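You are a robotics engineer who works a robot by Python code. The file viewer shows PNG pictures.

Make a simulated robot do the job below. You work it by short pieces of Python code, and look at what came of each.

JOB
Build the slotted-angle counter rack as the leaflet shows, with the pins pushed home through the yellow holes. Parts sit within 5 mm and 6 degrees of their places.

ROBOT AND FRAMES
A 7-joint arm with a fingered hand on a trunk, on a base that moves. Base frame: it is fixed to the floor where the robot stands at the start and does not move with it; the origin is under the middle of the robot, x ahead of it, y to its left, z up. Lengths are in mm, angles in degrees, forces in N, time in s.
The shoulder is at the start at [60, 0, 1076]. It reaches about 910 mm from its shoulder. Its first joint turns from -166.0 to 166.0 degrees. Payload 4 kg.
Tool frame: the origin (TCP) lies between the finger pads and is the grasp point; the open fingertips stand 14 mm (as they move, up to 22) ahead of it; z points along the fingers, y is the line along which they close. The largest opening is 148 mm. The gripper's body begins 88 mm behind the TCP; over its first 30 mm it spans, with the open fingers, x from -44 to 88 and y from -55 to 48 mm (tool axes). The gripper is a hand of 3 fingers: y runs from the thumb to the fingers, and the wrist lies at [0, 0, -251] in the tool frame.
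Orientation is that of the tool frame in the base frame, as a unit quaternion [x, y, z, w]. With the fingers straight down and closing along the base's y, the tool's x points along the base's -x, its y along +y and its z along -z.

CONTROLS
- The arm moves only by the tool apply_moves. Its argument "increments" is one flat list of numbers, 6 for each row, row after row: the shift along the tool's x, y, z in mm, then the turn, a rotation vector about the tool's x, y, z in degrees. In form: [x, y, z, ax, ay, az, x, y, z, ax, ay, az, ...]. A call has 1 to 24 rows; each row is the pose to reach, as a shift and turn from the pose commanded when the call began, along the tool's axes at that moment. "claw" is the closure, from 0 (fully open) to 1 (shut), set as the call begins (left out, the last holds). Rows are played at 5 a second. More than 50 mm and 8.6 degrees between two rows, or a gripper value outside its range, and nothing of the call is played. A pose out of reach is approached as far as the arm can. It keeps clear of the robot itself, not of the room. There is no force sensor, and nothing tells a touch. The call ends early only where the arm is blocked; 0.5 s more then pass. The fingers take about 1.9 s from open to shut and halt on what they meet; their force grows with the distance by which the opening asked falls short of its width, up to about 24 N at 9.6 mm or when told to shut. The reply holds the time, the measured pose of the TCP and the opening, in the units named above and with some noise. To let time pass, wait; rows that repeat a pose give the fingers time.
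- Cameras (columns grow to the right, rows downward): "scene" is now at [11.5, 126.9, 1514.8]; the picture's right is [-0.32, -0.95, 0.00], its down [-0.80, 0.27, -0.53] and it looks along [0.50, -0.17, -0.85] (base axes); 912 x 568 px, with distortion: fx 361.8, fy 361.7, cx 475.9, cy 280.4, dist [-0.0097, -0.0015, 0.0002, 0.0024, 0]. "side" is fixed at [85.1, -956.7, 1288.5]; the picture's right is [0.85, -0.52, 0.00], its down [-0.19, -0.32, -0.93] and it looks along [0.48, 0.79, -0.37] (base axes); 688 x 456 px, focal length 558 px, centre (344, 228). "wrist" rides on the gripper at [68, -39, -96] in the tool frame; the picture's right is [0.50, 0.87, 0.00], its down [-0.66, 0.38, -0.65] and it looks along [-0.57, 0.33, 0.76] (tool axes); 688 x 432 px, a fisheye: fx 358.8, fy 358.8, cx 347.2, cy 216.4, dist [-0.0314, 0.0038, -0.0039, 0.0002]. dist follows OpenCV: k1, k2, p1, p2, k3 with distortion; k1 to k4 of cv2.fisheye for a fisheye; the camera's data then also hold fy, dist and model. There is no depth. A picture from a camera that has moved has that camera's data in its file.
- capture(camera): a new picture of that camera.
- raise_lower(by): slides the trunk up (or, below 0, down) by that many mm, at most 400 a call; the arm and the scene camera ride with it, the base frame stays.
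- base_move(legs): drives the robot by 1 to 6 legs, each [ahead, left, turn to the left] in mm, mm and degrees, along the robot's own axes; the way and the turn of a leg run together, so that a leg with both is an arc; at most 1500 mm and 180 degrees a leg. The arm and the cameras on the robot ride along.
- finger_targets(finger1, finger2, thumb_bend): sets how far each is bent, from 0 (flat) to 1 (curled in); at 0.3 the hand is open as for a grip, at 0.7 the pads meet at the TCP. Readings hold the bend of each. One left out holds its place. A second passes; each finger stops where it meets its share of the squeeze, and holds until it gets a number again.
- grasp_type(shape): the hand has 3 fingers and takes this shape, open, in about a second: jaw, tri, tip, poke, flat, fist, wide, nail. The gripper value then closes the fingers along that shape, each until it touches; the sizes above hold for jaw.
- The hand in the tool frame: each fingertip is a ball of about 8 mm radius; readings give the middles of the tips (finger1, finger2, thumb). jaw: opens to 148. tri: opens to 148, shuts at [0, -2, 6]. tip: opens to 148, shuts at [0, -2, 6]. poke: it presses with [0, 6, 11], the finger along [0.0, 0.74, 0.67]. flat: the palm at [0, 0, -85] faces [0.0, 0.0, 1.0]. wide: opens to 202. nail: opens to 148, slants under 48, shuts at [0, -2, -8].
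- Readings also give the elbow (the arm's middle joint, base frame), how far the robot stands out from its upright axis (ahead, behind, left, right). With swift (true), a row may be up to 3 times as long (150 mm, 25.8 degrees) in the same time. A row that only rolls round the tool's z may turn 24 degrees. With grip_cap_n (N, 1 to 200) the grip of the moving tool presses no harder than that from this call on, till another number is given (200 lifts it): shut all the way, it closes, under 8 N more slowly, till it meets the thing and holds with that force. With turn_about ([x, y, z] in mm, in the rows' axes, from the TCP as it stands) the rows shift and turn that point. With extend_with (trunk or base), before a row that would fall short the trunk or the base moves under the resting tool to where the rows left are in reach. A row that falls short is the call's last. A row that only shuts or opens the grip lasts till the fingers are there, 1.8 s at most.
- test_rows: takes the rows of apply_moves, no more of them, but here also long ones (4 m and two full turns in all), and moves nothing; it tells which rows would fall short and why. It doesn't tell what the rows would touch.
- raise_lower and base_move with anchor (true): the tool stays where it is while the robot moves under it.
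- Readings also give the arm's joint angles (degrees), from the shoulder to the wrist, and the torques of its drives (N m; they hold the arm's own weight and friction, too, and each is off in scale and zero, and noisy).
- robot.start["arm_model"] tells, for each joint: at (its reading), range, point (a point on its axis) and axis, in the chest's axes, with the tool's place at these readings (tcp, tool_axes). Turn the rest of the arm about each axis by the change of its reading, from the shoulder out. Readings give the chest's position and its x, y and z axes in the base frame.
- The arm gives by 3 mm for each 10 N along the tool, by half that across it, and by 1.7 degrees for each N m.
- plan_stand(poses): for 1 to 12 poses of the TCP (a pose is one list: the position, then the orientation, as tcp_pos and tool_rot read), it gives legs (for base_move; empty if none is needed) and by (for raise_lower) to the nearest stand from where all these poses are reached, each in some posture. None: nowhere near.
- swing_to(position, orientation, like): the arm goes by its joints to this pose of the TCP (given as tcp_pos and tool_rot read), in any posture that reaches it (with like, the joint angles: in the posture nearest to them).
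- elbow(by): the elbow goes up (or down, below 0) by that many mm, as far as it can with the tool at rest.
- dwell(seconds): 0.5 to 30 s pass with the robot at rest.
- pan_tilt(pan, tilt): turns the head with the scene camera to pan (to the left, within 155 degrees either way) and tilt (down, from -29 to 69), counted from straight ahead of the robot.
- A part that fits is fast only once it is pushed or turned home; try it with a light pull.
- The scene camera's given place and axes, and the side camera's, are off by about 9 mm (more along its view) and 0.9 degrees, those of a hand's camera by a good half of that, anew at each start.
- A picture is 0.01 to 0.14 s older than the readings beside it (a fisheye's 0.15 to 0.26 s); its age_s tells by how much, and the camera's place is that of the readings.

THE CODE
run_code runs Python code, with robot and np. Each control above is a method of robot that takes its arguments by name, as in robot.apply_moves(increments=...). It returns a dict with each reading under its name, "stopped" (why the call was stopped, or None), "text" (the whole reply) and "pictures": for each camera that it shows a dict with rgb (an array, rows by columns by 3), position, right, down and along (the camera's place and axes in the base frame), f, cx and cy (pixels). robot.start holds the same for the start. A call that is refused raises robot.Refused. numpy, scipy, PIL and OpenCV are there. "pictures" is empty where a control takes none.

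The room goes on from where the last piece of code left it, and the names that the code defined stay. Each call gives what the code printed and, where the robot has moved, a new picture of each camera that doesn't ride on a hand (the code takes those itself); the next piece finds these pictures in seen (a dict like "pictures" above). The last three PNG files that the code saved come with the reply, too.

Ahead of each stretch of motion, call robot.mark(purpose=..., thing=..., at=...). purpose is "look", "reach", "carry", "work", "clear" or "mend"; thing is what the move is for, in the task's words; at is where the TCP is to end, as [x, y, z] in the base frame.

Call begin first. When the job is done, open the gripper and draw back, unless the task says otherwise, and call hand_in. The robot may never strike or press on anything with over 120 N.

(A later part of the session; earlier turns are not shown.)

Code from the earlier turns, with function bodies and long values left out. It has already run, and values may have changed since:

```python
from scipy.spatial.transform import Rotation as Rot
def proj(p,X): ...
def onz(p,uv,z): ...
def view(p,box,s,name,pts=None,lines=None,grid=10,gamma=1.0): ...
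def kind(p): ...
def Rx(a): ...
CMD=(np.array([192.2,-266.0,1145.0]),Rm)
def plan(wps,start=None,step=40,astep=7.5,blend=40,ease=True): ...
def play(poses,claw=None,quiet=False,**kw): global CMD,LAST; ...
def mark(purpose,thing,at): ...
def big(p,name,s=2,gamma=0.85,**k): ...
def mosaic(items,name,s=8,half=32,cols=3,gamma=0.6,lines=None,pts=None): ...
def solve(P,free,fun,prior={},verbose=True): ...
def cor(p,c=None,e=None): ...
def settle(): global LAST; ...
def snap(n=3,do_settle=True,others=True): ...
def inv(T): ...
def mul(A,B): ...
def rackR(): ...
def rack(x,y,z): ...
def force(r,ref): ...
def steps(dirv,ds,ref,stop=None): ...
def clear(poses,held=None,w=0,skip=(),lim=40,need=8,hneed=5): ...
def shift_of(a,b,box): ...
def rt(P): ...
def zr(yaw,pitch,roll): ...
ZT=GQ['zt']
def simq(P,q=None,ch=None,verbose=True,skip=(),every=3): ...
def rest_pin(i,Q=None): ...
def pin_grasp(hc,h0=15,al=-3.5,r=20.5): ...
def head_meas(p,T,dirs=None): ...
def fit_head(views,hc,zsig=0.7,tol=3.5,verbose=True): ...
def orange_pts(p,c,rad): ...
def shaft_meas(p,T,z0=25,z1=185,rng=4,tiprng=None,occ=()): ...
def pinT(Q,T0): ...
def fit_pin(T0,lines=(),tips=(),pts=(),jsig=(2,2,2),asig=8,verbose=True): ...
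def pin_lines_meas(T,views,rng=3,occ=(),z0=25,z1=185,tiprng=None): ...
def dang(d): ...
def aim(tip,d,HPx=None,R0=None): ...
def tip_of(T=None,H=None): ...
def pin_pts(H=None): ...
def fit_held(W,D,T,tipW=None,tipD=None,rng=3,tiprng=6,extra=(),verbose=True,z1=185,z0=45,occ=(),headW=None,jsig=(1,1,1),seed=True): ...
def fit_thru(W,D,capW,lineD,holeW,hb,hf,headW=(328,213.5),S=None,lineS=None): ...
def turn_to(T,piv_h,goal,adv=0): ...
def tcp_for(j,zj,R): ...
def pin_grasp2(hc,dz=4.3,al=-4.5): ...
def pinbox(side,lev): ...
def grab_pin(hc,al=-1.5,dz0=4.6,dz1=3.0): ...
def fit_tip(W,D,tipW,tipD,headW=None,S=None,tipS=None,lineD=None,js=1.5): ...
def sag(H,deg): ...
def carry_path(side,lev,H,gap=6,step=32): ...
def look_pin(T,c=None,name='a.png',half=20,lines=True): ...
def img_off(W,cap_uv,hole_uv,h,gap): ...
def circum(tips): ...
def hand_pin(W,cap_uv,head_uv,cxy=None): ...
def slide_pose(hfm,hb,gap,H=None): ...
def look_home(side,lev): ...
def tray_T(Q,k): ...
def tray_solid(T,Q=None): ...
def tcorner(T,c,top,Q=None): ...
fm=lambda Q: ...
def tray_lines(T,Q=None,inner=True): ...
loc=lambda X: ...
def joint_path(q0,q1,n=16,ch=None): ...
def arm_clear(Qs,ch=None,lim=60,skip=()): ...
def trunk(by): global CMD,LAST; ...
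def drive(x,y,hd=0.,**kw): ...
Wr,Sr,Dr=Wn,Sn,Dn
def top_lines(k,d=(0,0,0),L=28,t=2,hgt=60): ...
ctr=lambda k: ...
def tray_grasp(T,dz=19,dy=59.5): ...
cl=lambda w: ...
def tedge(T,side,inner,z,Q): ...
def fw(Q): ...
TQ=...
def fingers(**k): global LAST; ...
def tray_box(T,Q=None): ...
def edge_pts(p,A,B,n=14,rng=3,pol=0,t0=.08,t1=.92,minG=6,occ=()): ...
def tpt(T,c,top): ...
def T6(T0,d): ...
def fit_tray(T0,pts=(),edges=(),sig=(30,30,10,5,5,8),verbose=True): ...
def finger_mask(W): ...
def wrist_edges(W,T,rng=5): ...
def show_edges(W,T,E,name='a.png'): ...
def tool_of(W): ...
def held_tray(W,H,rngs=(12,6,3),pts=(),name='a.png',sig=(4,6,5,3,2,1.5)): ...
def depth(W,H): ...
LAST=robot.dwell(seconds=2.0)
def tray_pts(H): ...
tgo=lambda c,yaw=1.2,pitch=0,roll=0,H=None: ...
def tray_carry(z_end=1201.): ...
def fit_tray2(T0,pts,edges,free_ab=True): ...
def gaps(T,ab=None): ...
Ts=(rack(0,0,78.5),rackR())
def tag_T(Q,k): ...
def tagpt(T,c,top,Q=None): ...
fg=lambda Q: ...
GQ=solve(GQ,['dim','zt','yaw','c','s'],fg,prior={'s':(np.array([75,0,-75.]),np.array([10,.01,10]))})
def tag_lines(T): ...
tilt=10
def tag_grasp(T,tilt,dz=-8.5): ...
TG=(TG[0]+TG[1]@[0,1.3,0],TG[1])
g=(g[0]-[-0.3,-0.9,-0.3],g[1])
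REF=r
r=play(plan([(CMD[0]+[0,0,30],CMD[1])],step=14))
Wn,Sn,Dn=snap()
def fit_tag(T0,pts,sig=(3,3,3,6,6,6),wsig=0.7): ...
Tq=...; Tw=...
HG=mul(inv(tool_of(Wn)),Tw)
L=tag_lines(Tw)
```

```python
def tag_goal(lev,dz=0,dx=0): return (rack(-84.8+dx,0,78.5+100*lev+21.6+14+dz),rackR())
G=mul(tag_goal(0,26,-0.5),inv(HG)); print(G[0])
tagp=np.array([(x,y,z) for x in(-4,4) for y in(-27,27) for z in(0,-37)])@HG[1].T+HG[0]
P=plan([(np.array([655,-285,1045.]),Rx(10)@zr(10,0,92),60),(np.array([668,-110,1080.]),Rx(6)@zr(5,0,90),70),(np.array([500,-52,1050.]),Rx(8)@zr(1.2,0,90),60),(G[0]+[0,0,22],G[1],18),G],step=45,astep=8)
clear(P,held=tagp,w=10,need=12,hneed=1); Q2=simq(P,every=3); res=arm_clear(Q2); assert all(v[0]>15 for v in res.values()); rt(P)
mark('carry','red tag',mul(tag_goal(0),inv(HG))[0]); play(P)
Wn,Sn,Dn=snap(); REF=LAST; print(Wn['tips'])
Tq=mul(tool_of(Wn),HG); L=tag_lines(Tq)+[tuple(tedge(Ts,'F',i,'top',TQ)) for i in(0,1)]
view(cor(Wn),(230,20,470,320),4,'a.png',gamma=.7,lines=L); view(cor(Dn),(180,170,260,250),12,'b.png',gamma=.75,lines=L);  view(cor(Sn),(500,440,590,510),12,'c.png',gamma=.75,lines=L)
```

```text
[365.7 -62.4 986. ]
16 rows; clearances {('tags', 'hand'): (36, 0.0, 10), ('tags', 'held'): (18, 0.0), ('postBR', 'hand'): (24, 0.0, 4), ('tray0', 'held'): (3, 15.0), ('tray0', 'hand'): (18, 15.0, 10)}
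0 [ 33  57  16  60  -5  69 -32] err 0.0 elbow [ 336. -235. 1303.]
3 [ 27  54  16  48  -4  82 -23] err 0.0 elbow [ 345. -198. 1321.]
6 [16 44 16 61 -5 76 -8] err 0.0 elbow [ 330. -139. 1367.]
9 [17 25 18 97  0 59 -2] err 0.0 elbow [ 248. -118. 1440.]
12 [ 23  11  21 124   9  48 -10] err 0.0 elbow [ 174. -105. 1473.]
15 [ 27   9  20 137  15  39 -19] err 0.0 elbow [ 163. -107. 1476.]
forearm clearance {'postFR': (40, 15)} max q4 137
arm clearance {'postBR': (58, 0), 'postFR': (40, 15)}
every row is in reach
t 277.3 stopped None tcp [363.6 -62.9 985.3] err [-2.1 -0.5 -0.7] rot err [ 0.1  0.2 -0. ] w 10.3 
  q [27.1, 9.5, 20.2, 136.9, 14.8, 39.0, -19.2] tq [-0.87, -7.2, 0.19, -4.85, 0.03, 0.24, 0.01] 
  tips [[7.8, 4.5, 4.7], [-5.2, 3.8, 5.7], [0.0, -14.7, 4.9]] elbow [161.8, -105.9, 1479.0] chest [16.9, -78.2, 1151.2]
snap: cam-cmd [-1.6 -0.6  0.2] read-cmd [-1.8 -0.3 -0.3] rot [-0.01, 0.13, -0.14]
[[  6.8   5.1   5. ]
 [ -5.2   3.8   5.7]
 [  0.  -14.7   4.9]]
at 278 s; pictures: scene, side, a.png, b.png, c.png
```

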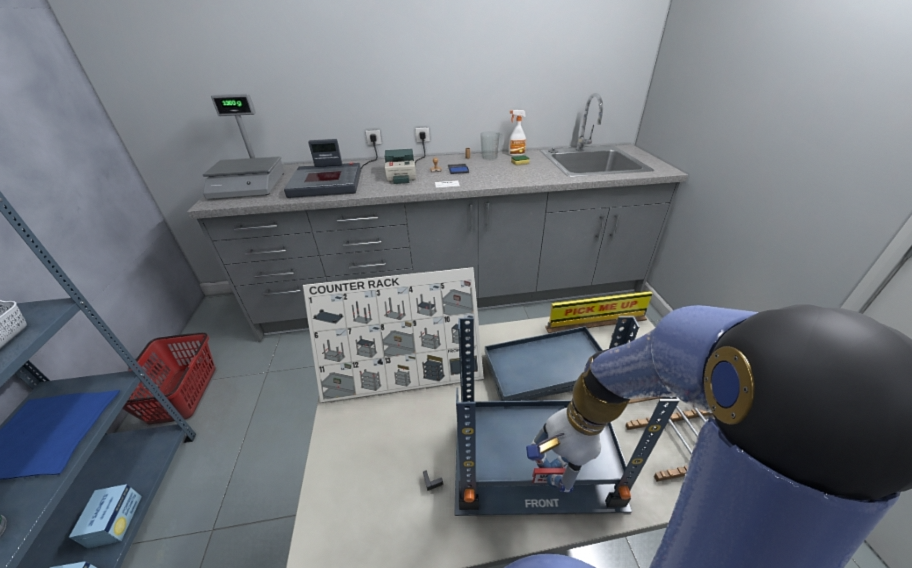

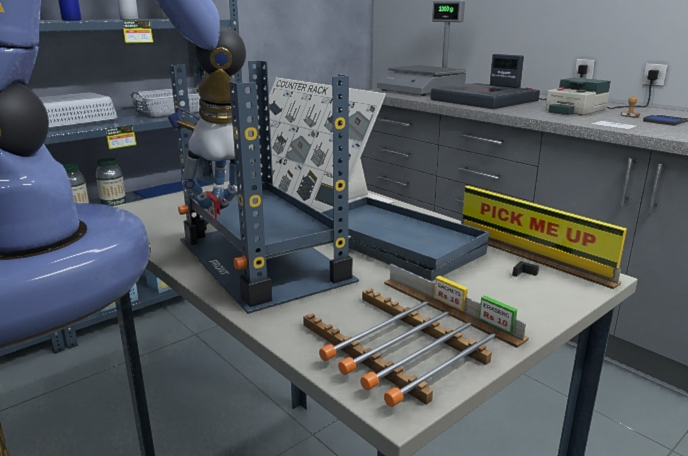

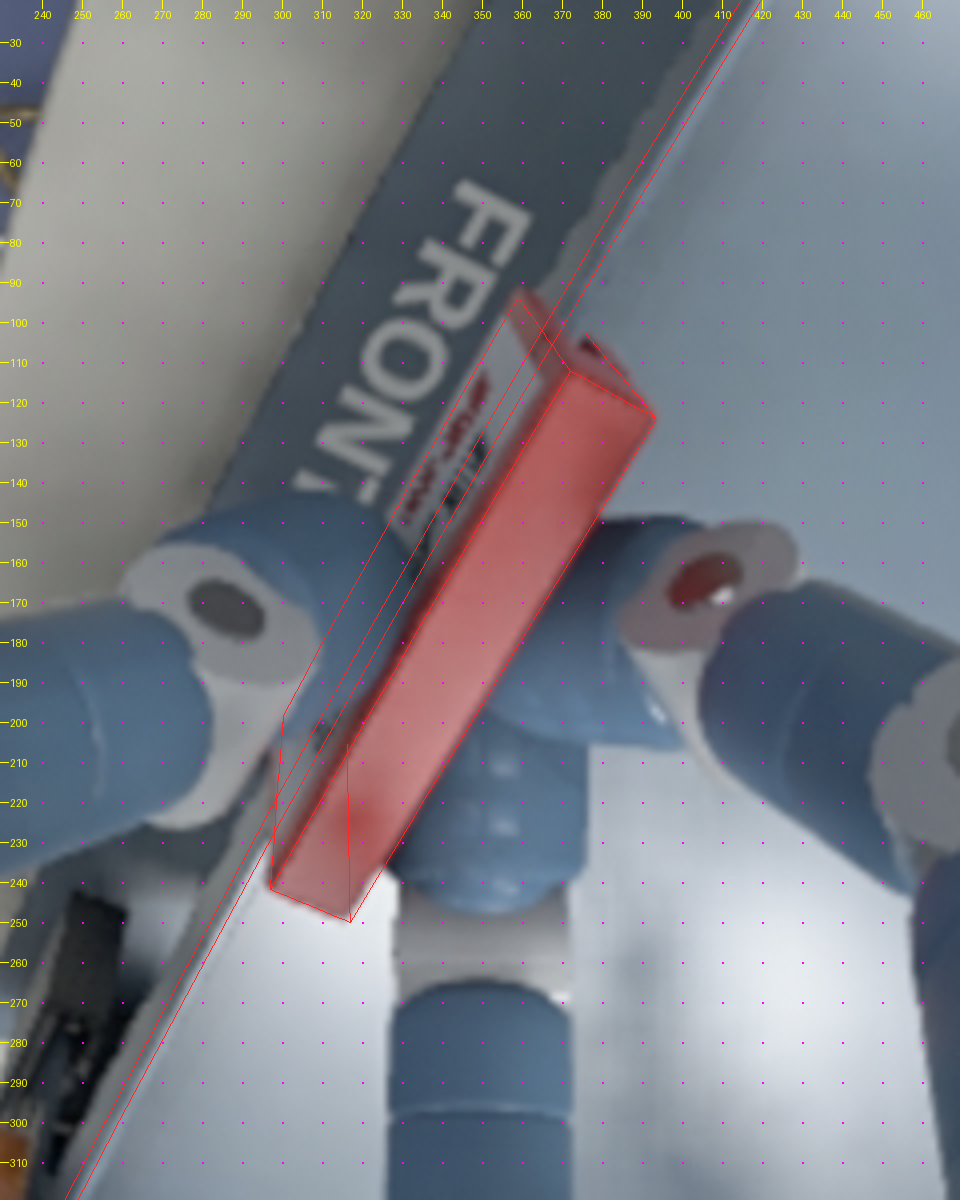

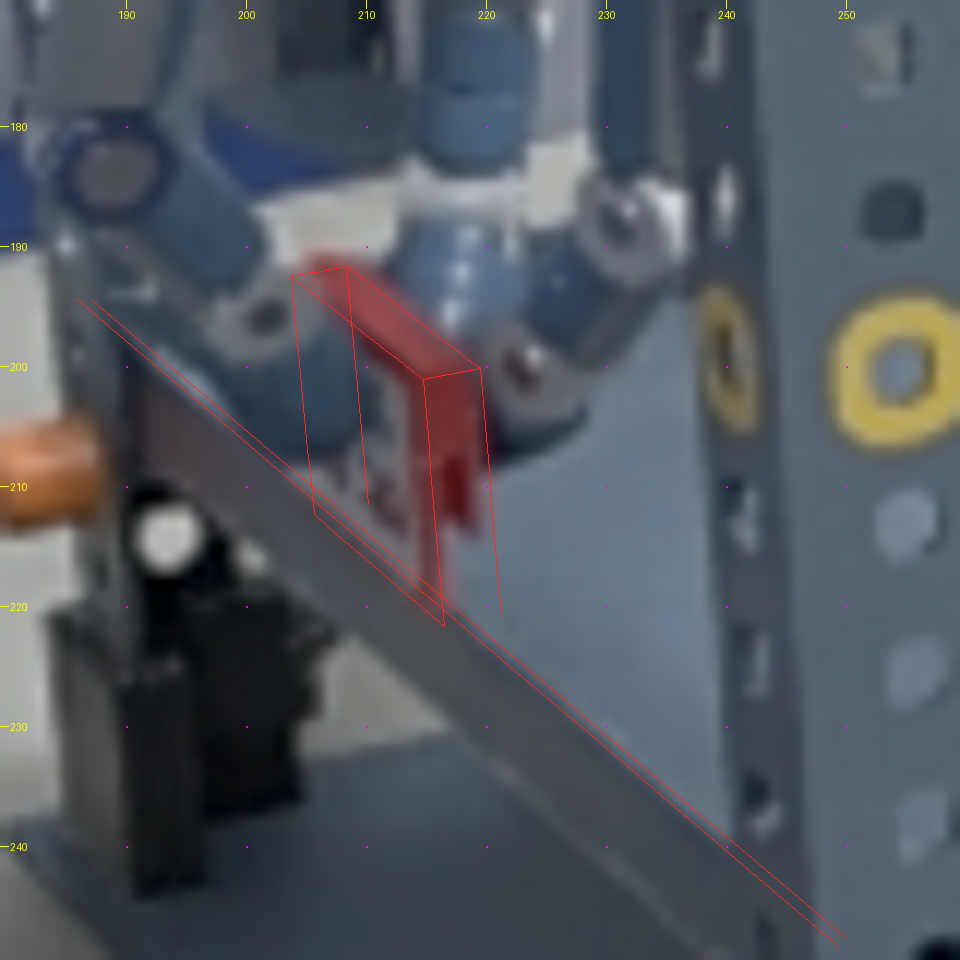

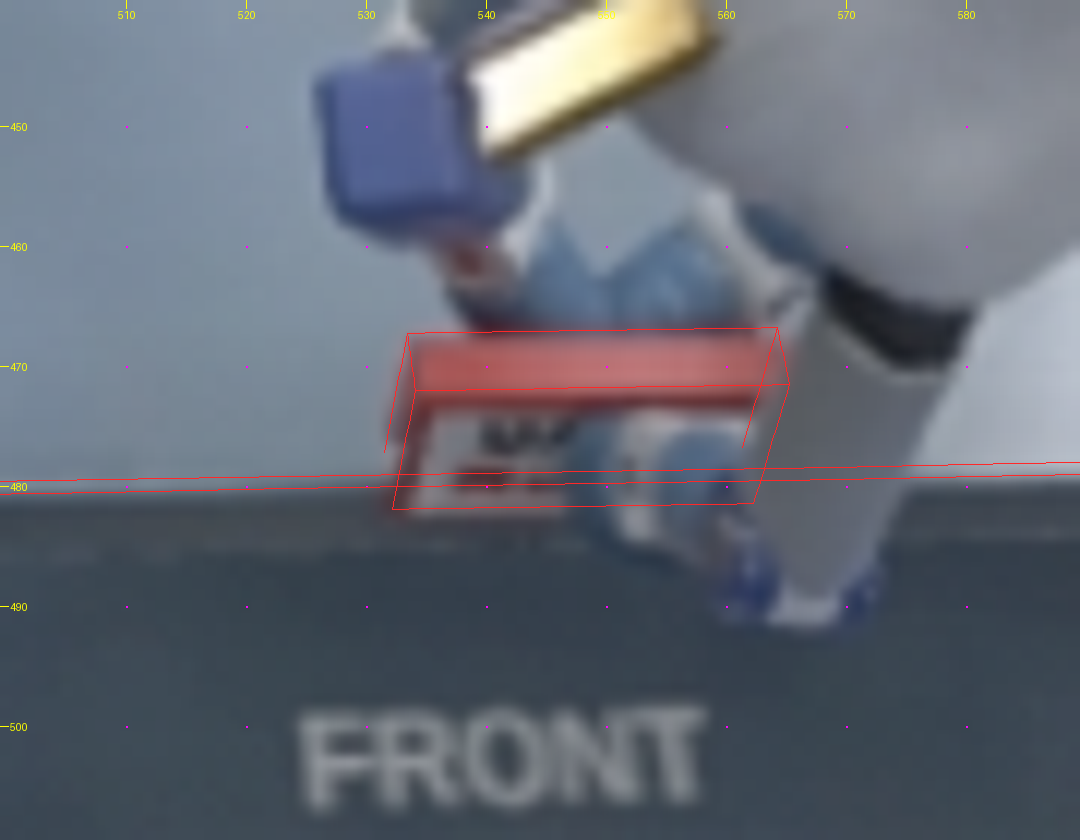

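```python
mosaic([(cor(Wn),(372,100)),(cor(Dn),(217,210))],'a.png',s=15,half=22,cols=2,gamma=.6)
view(cor(Wn),(370,0,430,80),10,'b.png',gamma=.7); view(cor(Wn),(240,220,310,320),9,'c.png',gamma=.7)
```

```text
at 278 s; pictures: a.png, b.png, c.png
```

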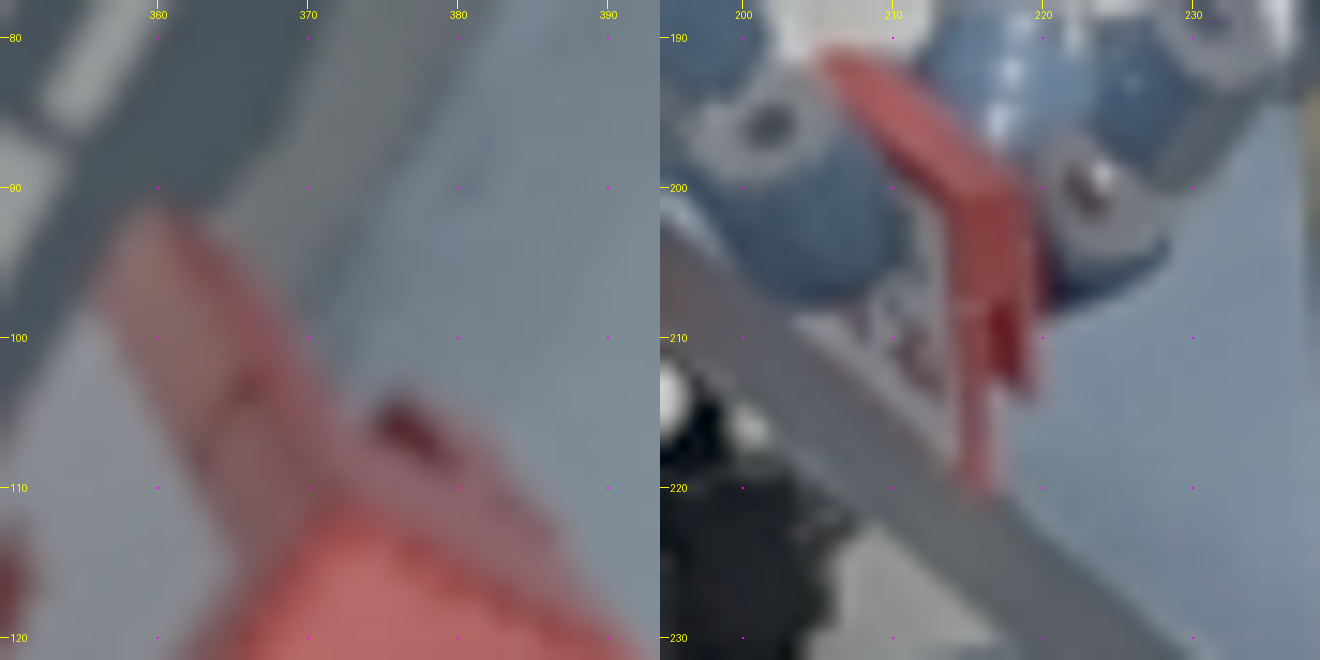

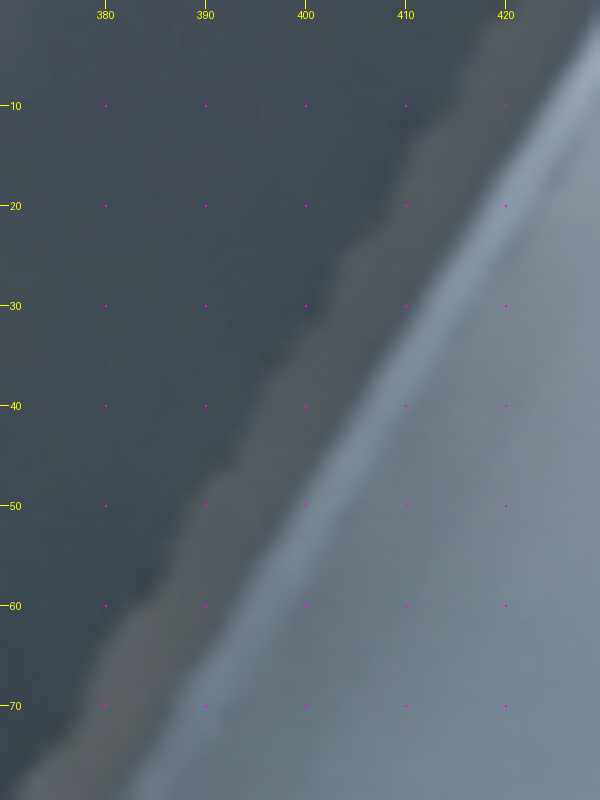

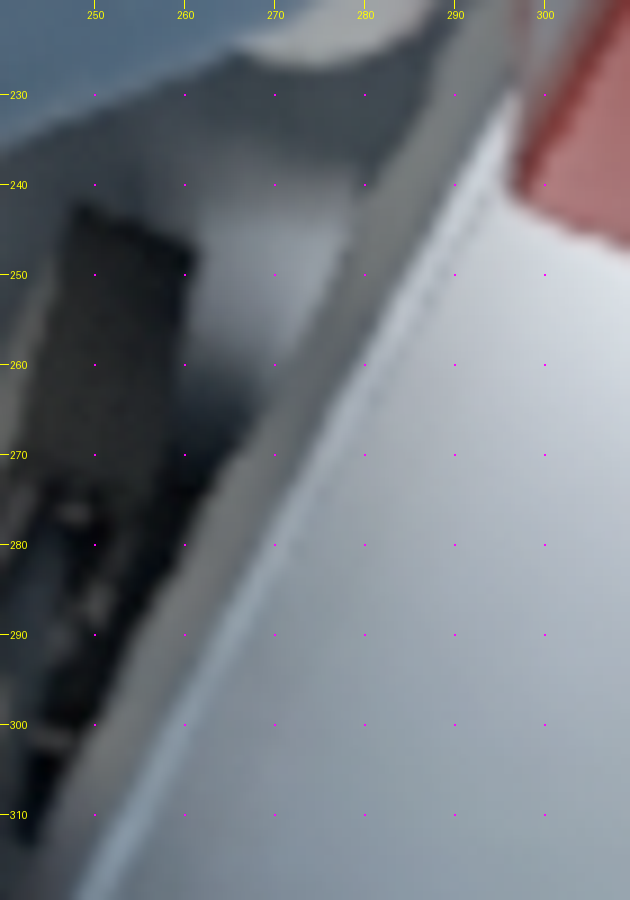

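```python
import inspect
np.set_printoptions(precision=2,suppress=True)
Tt=mul(CMD,HG); print(Tt, tag_goal(0,26))
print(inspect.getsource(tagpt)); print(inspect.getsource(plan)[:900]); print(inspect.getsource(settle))
Wn,Sn,Dn=snap(do_settle=False)
big(Wn,'a.png',2,lines=tag_lines(Tt)); big(Dn,'b.png',2); big(Sn,'c.png',1.5)
```

```text
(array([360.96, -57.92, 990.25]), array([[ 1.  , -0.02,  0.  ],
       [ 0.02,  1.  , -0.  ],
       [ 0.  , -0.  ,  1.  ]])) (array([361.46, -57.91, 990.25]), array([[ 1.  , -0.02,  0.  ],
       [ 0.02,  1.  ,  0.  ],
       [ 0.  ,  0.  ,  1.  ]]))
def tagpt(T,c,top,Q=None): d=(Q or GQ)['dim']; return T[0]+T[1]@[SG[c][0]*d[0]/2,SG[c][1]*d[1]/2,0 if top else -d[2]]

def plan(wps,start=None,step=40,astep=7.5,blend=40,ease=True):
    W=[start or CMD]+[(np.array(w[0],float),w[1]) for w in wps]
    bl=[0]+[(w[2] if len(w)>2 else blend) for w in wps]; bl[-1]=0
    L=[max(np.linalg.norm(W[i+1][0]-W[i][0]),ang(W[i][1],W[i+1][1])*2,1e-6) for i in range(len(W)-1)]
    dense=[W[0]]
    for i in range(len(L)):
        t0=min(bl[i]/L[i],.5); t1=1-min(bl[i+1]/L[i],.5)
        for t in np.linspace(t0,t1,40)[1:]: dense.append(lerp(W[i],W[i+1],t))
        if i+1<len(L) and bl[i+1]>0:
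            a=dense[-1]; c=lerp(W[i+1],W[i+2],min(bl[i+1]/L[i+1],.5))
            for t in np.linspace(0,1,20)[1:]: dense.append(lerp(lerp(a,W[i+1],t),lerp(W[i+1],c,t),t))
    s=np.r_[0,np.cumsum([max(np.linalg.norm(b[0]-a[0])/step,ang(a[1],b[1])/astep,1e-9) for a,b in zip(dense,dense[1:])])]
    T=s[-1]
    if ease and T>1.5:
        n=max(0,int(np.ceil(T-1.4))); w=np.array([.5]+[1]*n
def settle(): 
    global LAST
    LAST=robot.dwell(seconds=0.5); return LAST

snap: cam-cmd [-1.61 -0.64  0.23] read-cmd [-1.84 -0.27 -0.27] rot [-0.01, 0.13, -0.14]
at 278 s; pictures: a.png, b.png, c.png
```

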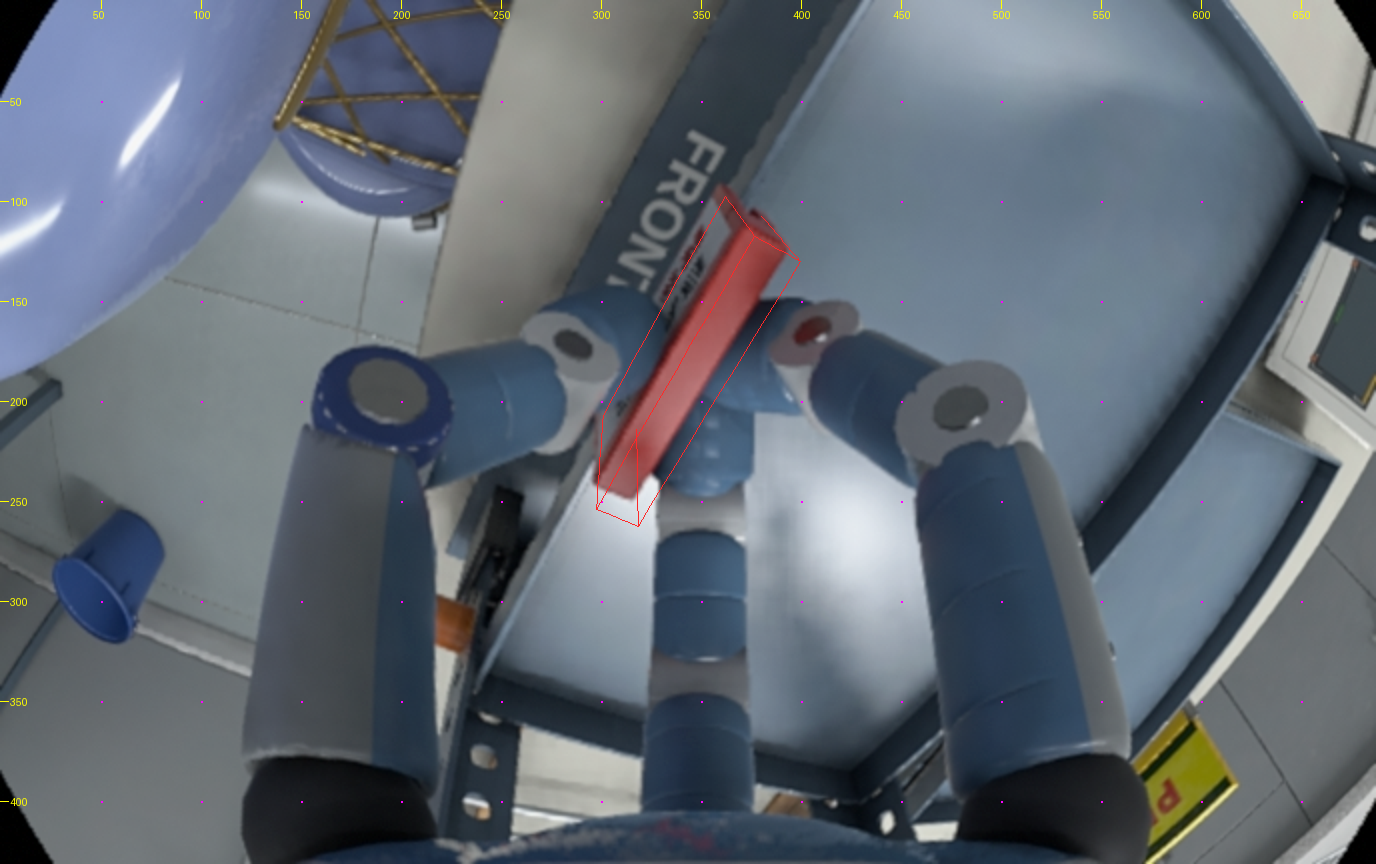

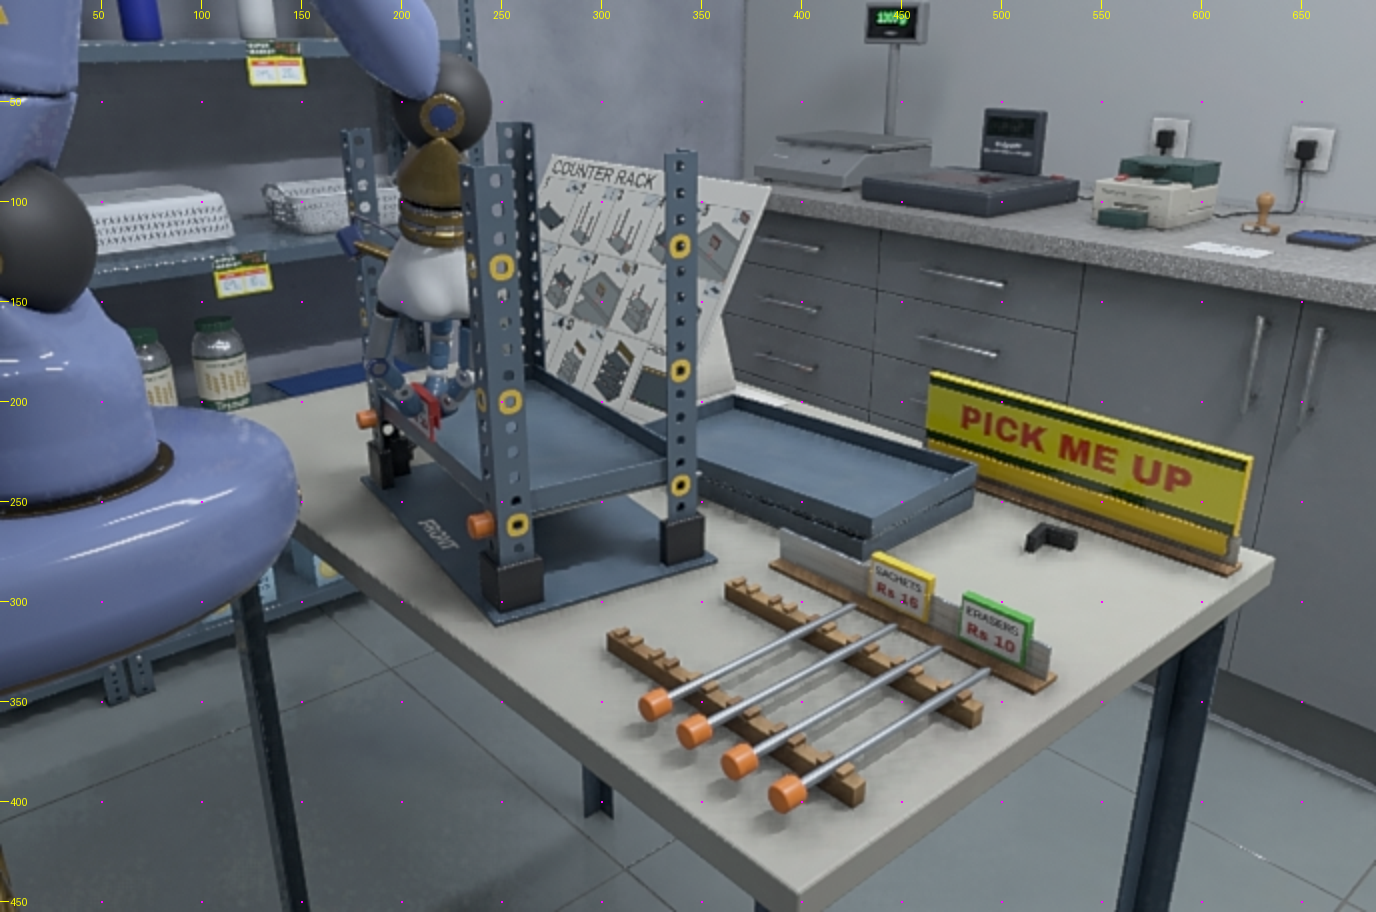

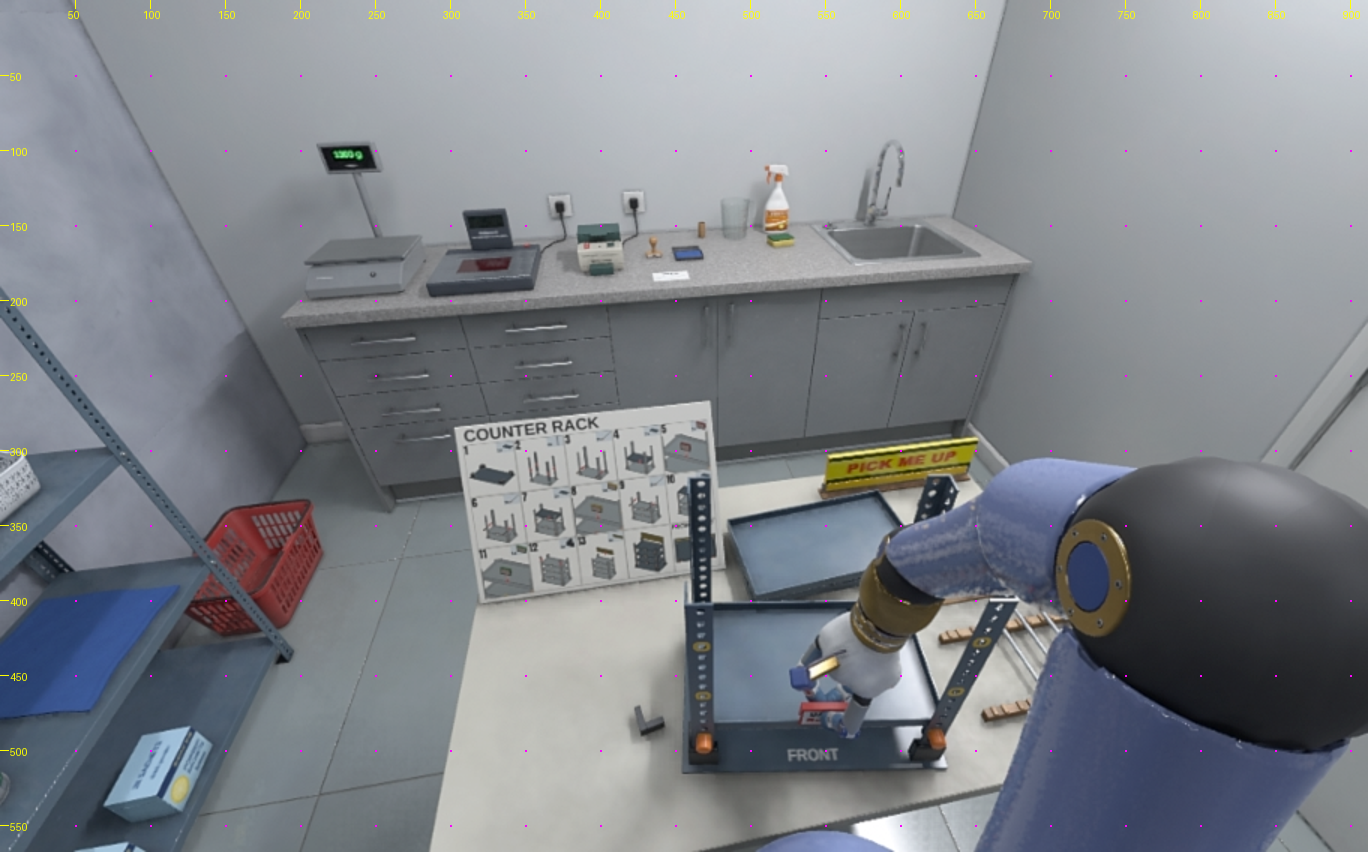

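```python
print(GQ)
Tw=mul(tool_of(Wn),HG); print(Tw)
view(Wn,(280,70,420,270),5,'a.png',lines=tag_lines(Tw),gamma=0.7)
view(Wn,(280,70,420,270),5,'b.png',gamma=0.7)
view(cor(Dn),(185,175,245,240),14,'c.png',lines=tag_lines(Tw),gamma=0.7)
```

```text
{'dim': array([ 8.4 , 55.25, 37.1 ]), 'zt': np.float64(896.8072320015631), 'yaw': np.float64(10.682708886986168), 'c': array([ 624.45, -381.6 ]), 's': array([ 84.68,   0.  , -85.77])}
(array([360.11, -58.14, 990.24]), array([[ 1.  , -0.02,  0.  ],
       [ 0.02,  1.  ,  0.  ],
       [-0.  , -0.  ,  1.  ]]))
at 278 s; pictures: a.png, b.png, c.png
```

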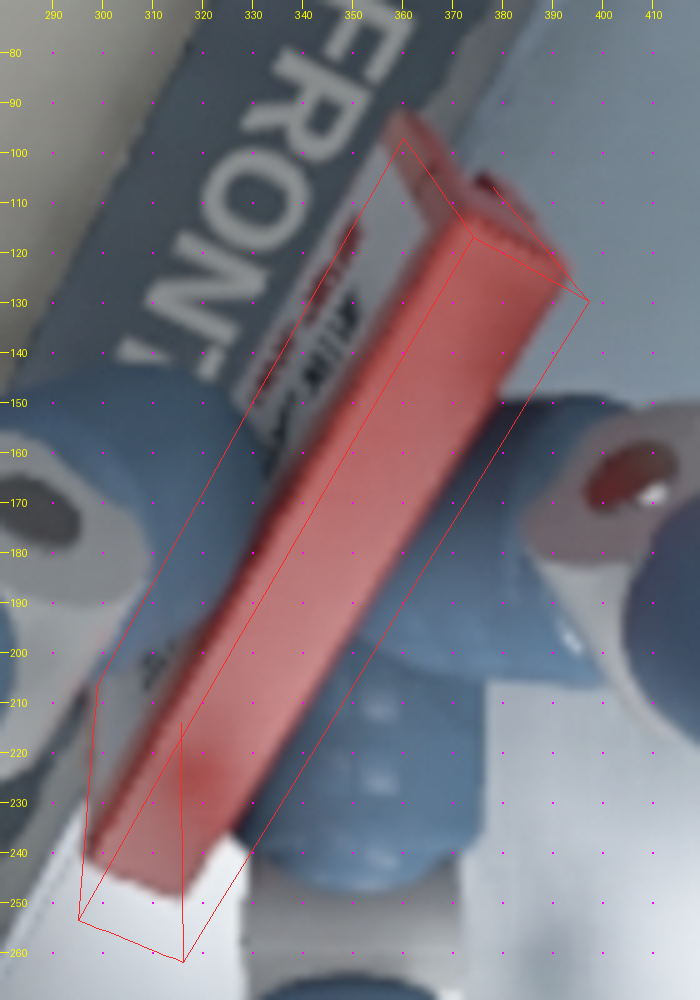

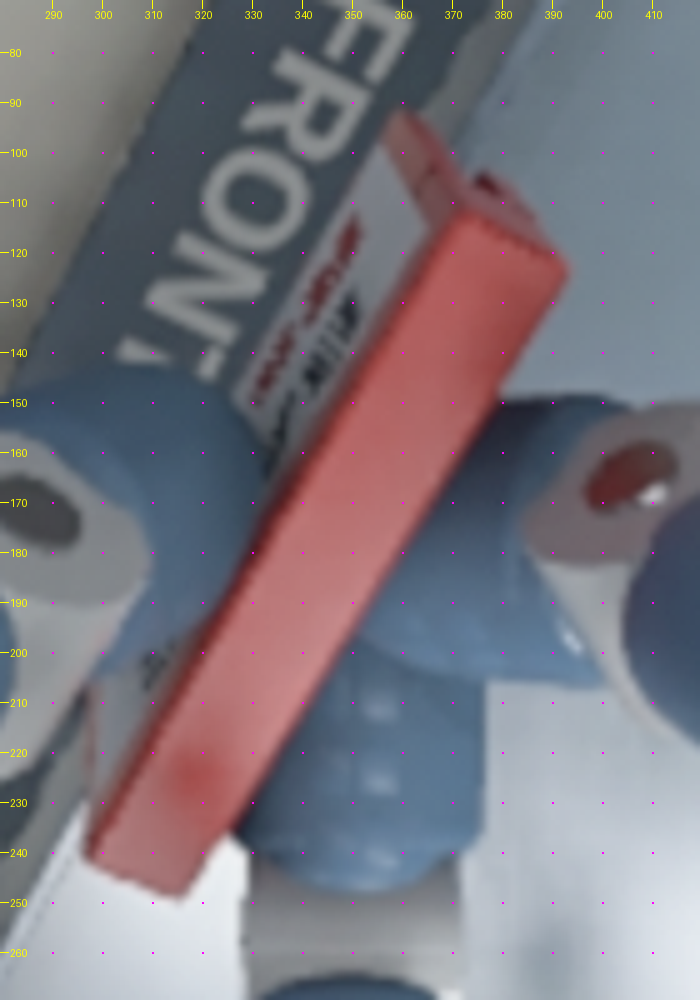

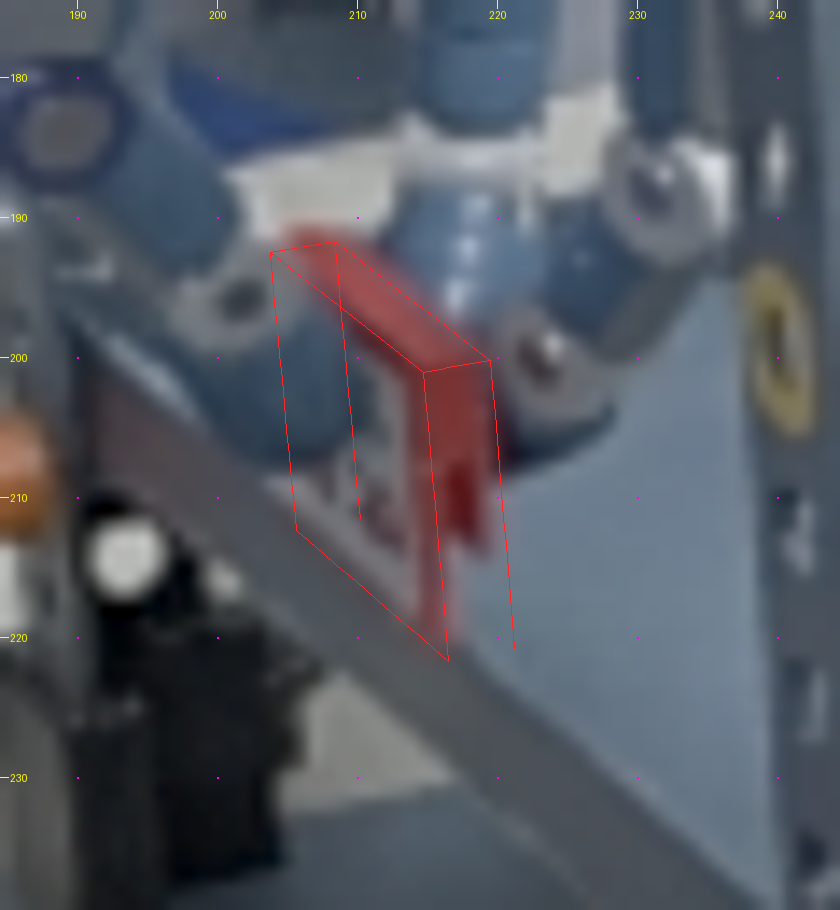

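```python
pts=[(Wn,'FL',1,(370.5,112)),(Wn,'BL',1,(393.5,123.5)),(Wn,'FR',1,(296.5,241.5)),(Wn,'BR',1,(315.5,249.5)),(Wn,'FL',0,(358.5,91.5)),
     (Dn,'FR',1,(213.8,201)),(Dn,'BR',1,(218.6,200.2)),(Dn,'FR',0,(214.7,220.3))]
Tf,Tfw=fit_tag(Tw,pts,wsig=1.0)
def torack(p): return rackR().T@(np.array(p)-rack(0,0,0))
for nm,T in(('abs',Tf),('wrist',Tfw)):
    print(nm,[ (c,t,torack(tagpt(T,c,t))) for c,t in(('FL',0),('FR',0),('FL',1),('FR',1))])
zr_=ZT+78.5+21.6
for uv in [(420,15),(400,48),(290,238),(260,294),(420,23.5),(400,56.5),(290,246),(260,302)]:
    print(uv,torack(onz(cor(Wn),uv,zr_)))
rim=[(rack(x,-156,100.1),rack(x,156,100.1)) for x in(-85.85,-83.85)]
view(cor(Wn),(240,0,440,320),3.5,'a.png',lines=tag_lines(Tfw)+rim,gamma=0.7)
view(cor(Dn),(185,175,245,240),14,'c.png',lines=tag_lines(Tf)+rim,gamma=0.7)
```

```text
n 25 rms 0.54
   d [-1.45, 0.59, 1.19, 1.27, 0.6, 0.13] +- [0.55, 0.89, 0.64, 0.67, 0.66, 0.4]
  res [0.7, -0.3, -0.4, 0.4, -0.7, -0.0, 0.4, 0.1, -0.2, -0.4, 0.0, -0.4, 0.0, -0.4, 1.1, 2.1] wrist shift [ 0.75 -0.36 -0.12]
  top [358.66 -57.57 991.44] yaw,pitch,roll [1.24, 0.68, 1.27]
abs [('FL', 0, array([-92.25,  28.83, 104.87])), ('FR', 0, array([-92.23, -26.4 , 103.65])), ('FL', 1, array([-91.81,  28.01, 141.95])), ('FR', 1, array([-91.78, -27.22, 140.73]))]
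wrist [('FL', 0, array([-91.51,  28.46, 104.75])), ('FR', 0, array([-91.48, -26.77, 103.53])), ('FL', 1, array([-91.06,  27.64, 141.83])), ('FR', 1, array([-91.04, -27.6 , 140.61]))]
Traceback (most recent call last):
  File "code171", line 9, in <module>
    print(uv,torack(onz(cor(Wn),uv,zr_)))
             ~~~~~~^^^^^^^^^^^^^^^^^^^^^
  File "code171", line 4, in torack
    def torack(p): return rackR().T@(np.array(p)-rack(0,0,0))
                          ~~~~~~~~~^^~~~~~~~~~~~~~~~~~~~~~~~~
ValueError: matmul: Input operand 1 has a mismatch in its core dimension 0, with gufunc signature (n?,k),(k,m?)->(n?,m?) (size 1 is different from 3)
at 278 s; pictures: none, as the robot has not moved
```

```python
def torack(p): return (np.array(p)-rack(0,0,0))@rackR()
for uv in [(420,15),(400,48),(290,238),(260,294),(420,23.5),(400,56.5),(290,246),(260,302)]:
    print(uv,torack(onz(cor(Wn),uv,zr_)))
rim=[(rack(x,-156,100.1),rack(x,156,100.1)) for x in(-85.85,-83.85)]
view(cor(Wn),(240,0,440,320),3.5,'a.png',lines=tag_lines(Tfw)+rim,gamma=0.7)
view(cor(Dn),(185,175,245,240),14,'c.png',lines=tag_lines(Tf)+rim,gamma=0.7)
view(cor(Wn),(345,70,405,130),14,'b.png',gamma=0.6)
```

```text
(420, 15) [[-84.86  71.38 100.1 ]]
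(400, 48) [[-84.73  53.74 100.1 ]]
(290, 238) [[-85.09 -51.59 100.1 ]]
(260, 294) [[-85.2  -94.01 100.1 ]]
(420, 23.5) [[-82.9   68.03 100.1 ]]
(400, 56.5) [[-82.8   50.46 100.1 ]]
(290, 246) [[-83.09 -56.03 100.1 ]]
(260, 302) [[-83.  -99.9 100.1]]
at 278 s; pictures: a.png, c.png, b.png
```

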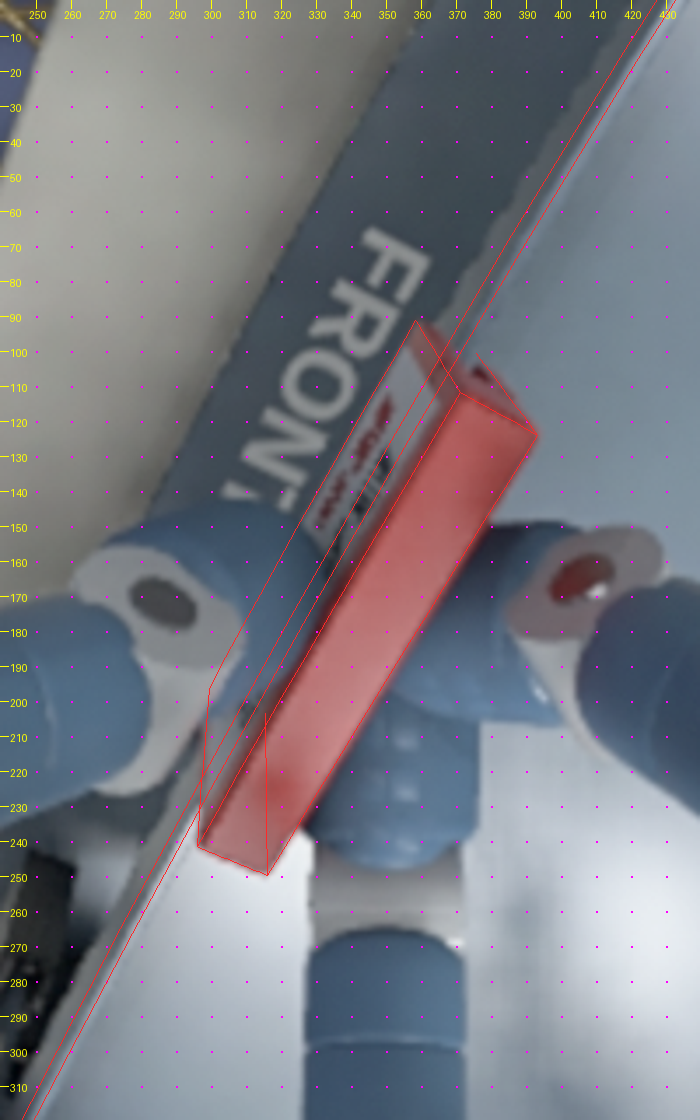

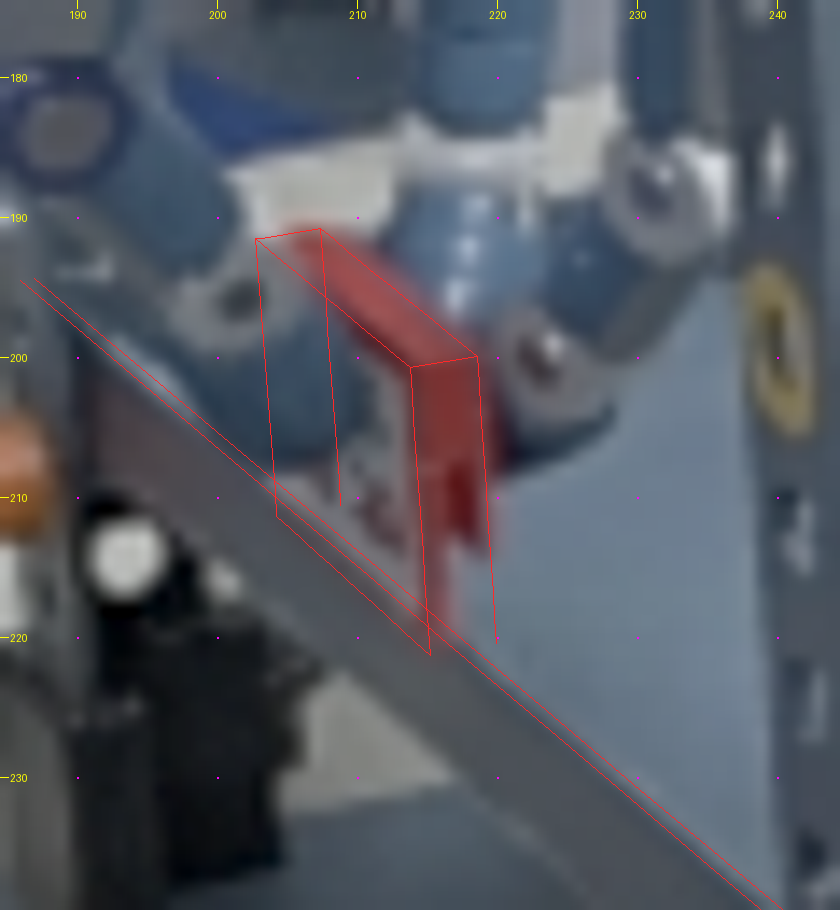

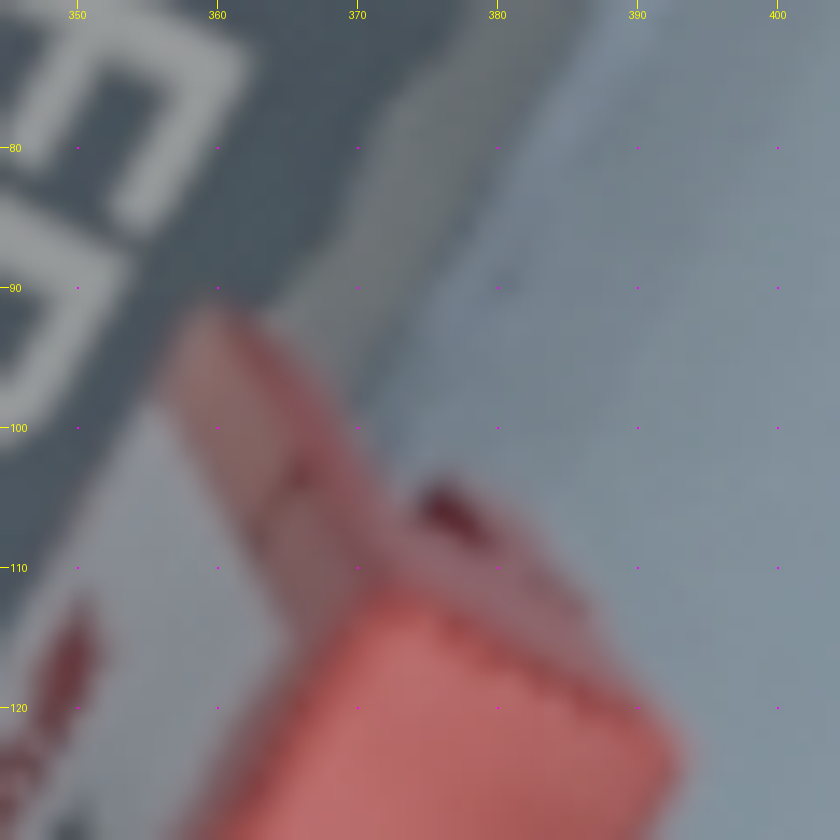

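```python
HG=mul(inv(CMD),Tfw)   # tag relative to the commanded pose
def tag_cmd(lev,dz,dx): return mul(tag_goal(lev,dz,dx),inv(HG))
# rim centre measured at -84.0 (dx=+0.8); stop with the front leg 6 mm below the rim top
A=tag_cmd(0,21,-0.9); B=tag_cmd(0,16.5,0.4)
print(A[0]-CMD[0],B[0]-CMD[0])
mark('carry','red tag',tag_cmd(0,0,0.8)[0])
r=play([A,B]); print(force(r,REF))
Wn,Sn,Dn=snap(); print(force(LAST,REF))
Tw=mul(CMD,HG)
view(cor(Wn),(240,0,440,320),3.5,'a.png',lines=tag_lines(Tw)+rim,gamma=0.7)
view(cor(Dn),(185,175,245,240),14,'c.png',gamma=0.7)
view(cor(Wn),(345,70,405,130),14,'b.png',gamma=0.6)
```

```text
[ 1.21 -0.12 -5.89] [  2.51  -0.09 -10.39]
t 278.5 stopped None tcp [366.4 -62.4 976. ] err [-1.86  0.13  0.42] rot err [-0.08  0.13 -0.07] w 10.3 
  q [25.8, 10.6, 20.1, 137.7, 13.3, 35.9, -17.4] tq [-0.38, -7.72, -0.08, -4.38, 0.04, 0.19, 0.0] 
  tips [[6.8, 5.1, 5.0], [-5.2, 3.8, 5.7], [0.0, -14.7, 4.9]] elbow [167.9, -107.4, 1476.6] chest [17.2, -78.2, 1151.2]
[ 0.19  0.46 -0.8 ]
snap: cam-cmd [-2.06 -0.71  2.35] read-cmd [-2.06  0.13  0.72] rot [-0.12, -0.0, -0.04]
[-0.05  0.3  -0.71]
at 279 s; pictures: scene, side, a.png, c.png, b.png
```

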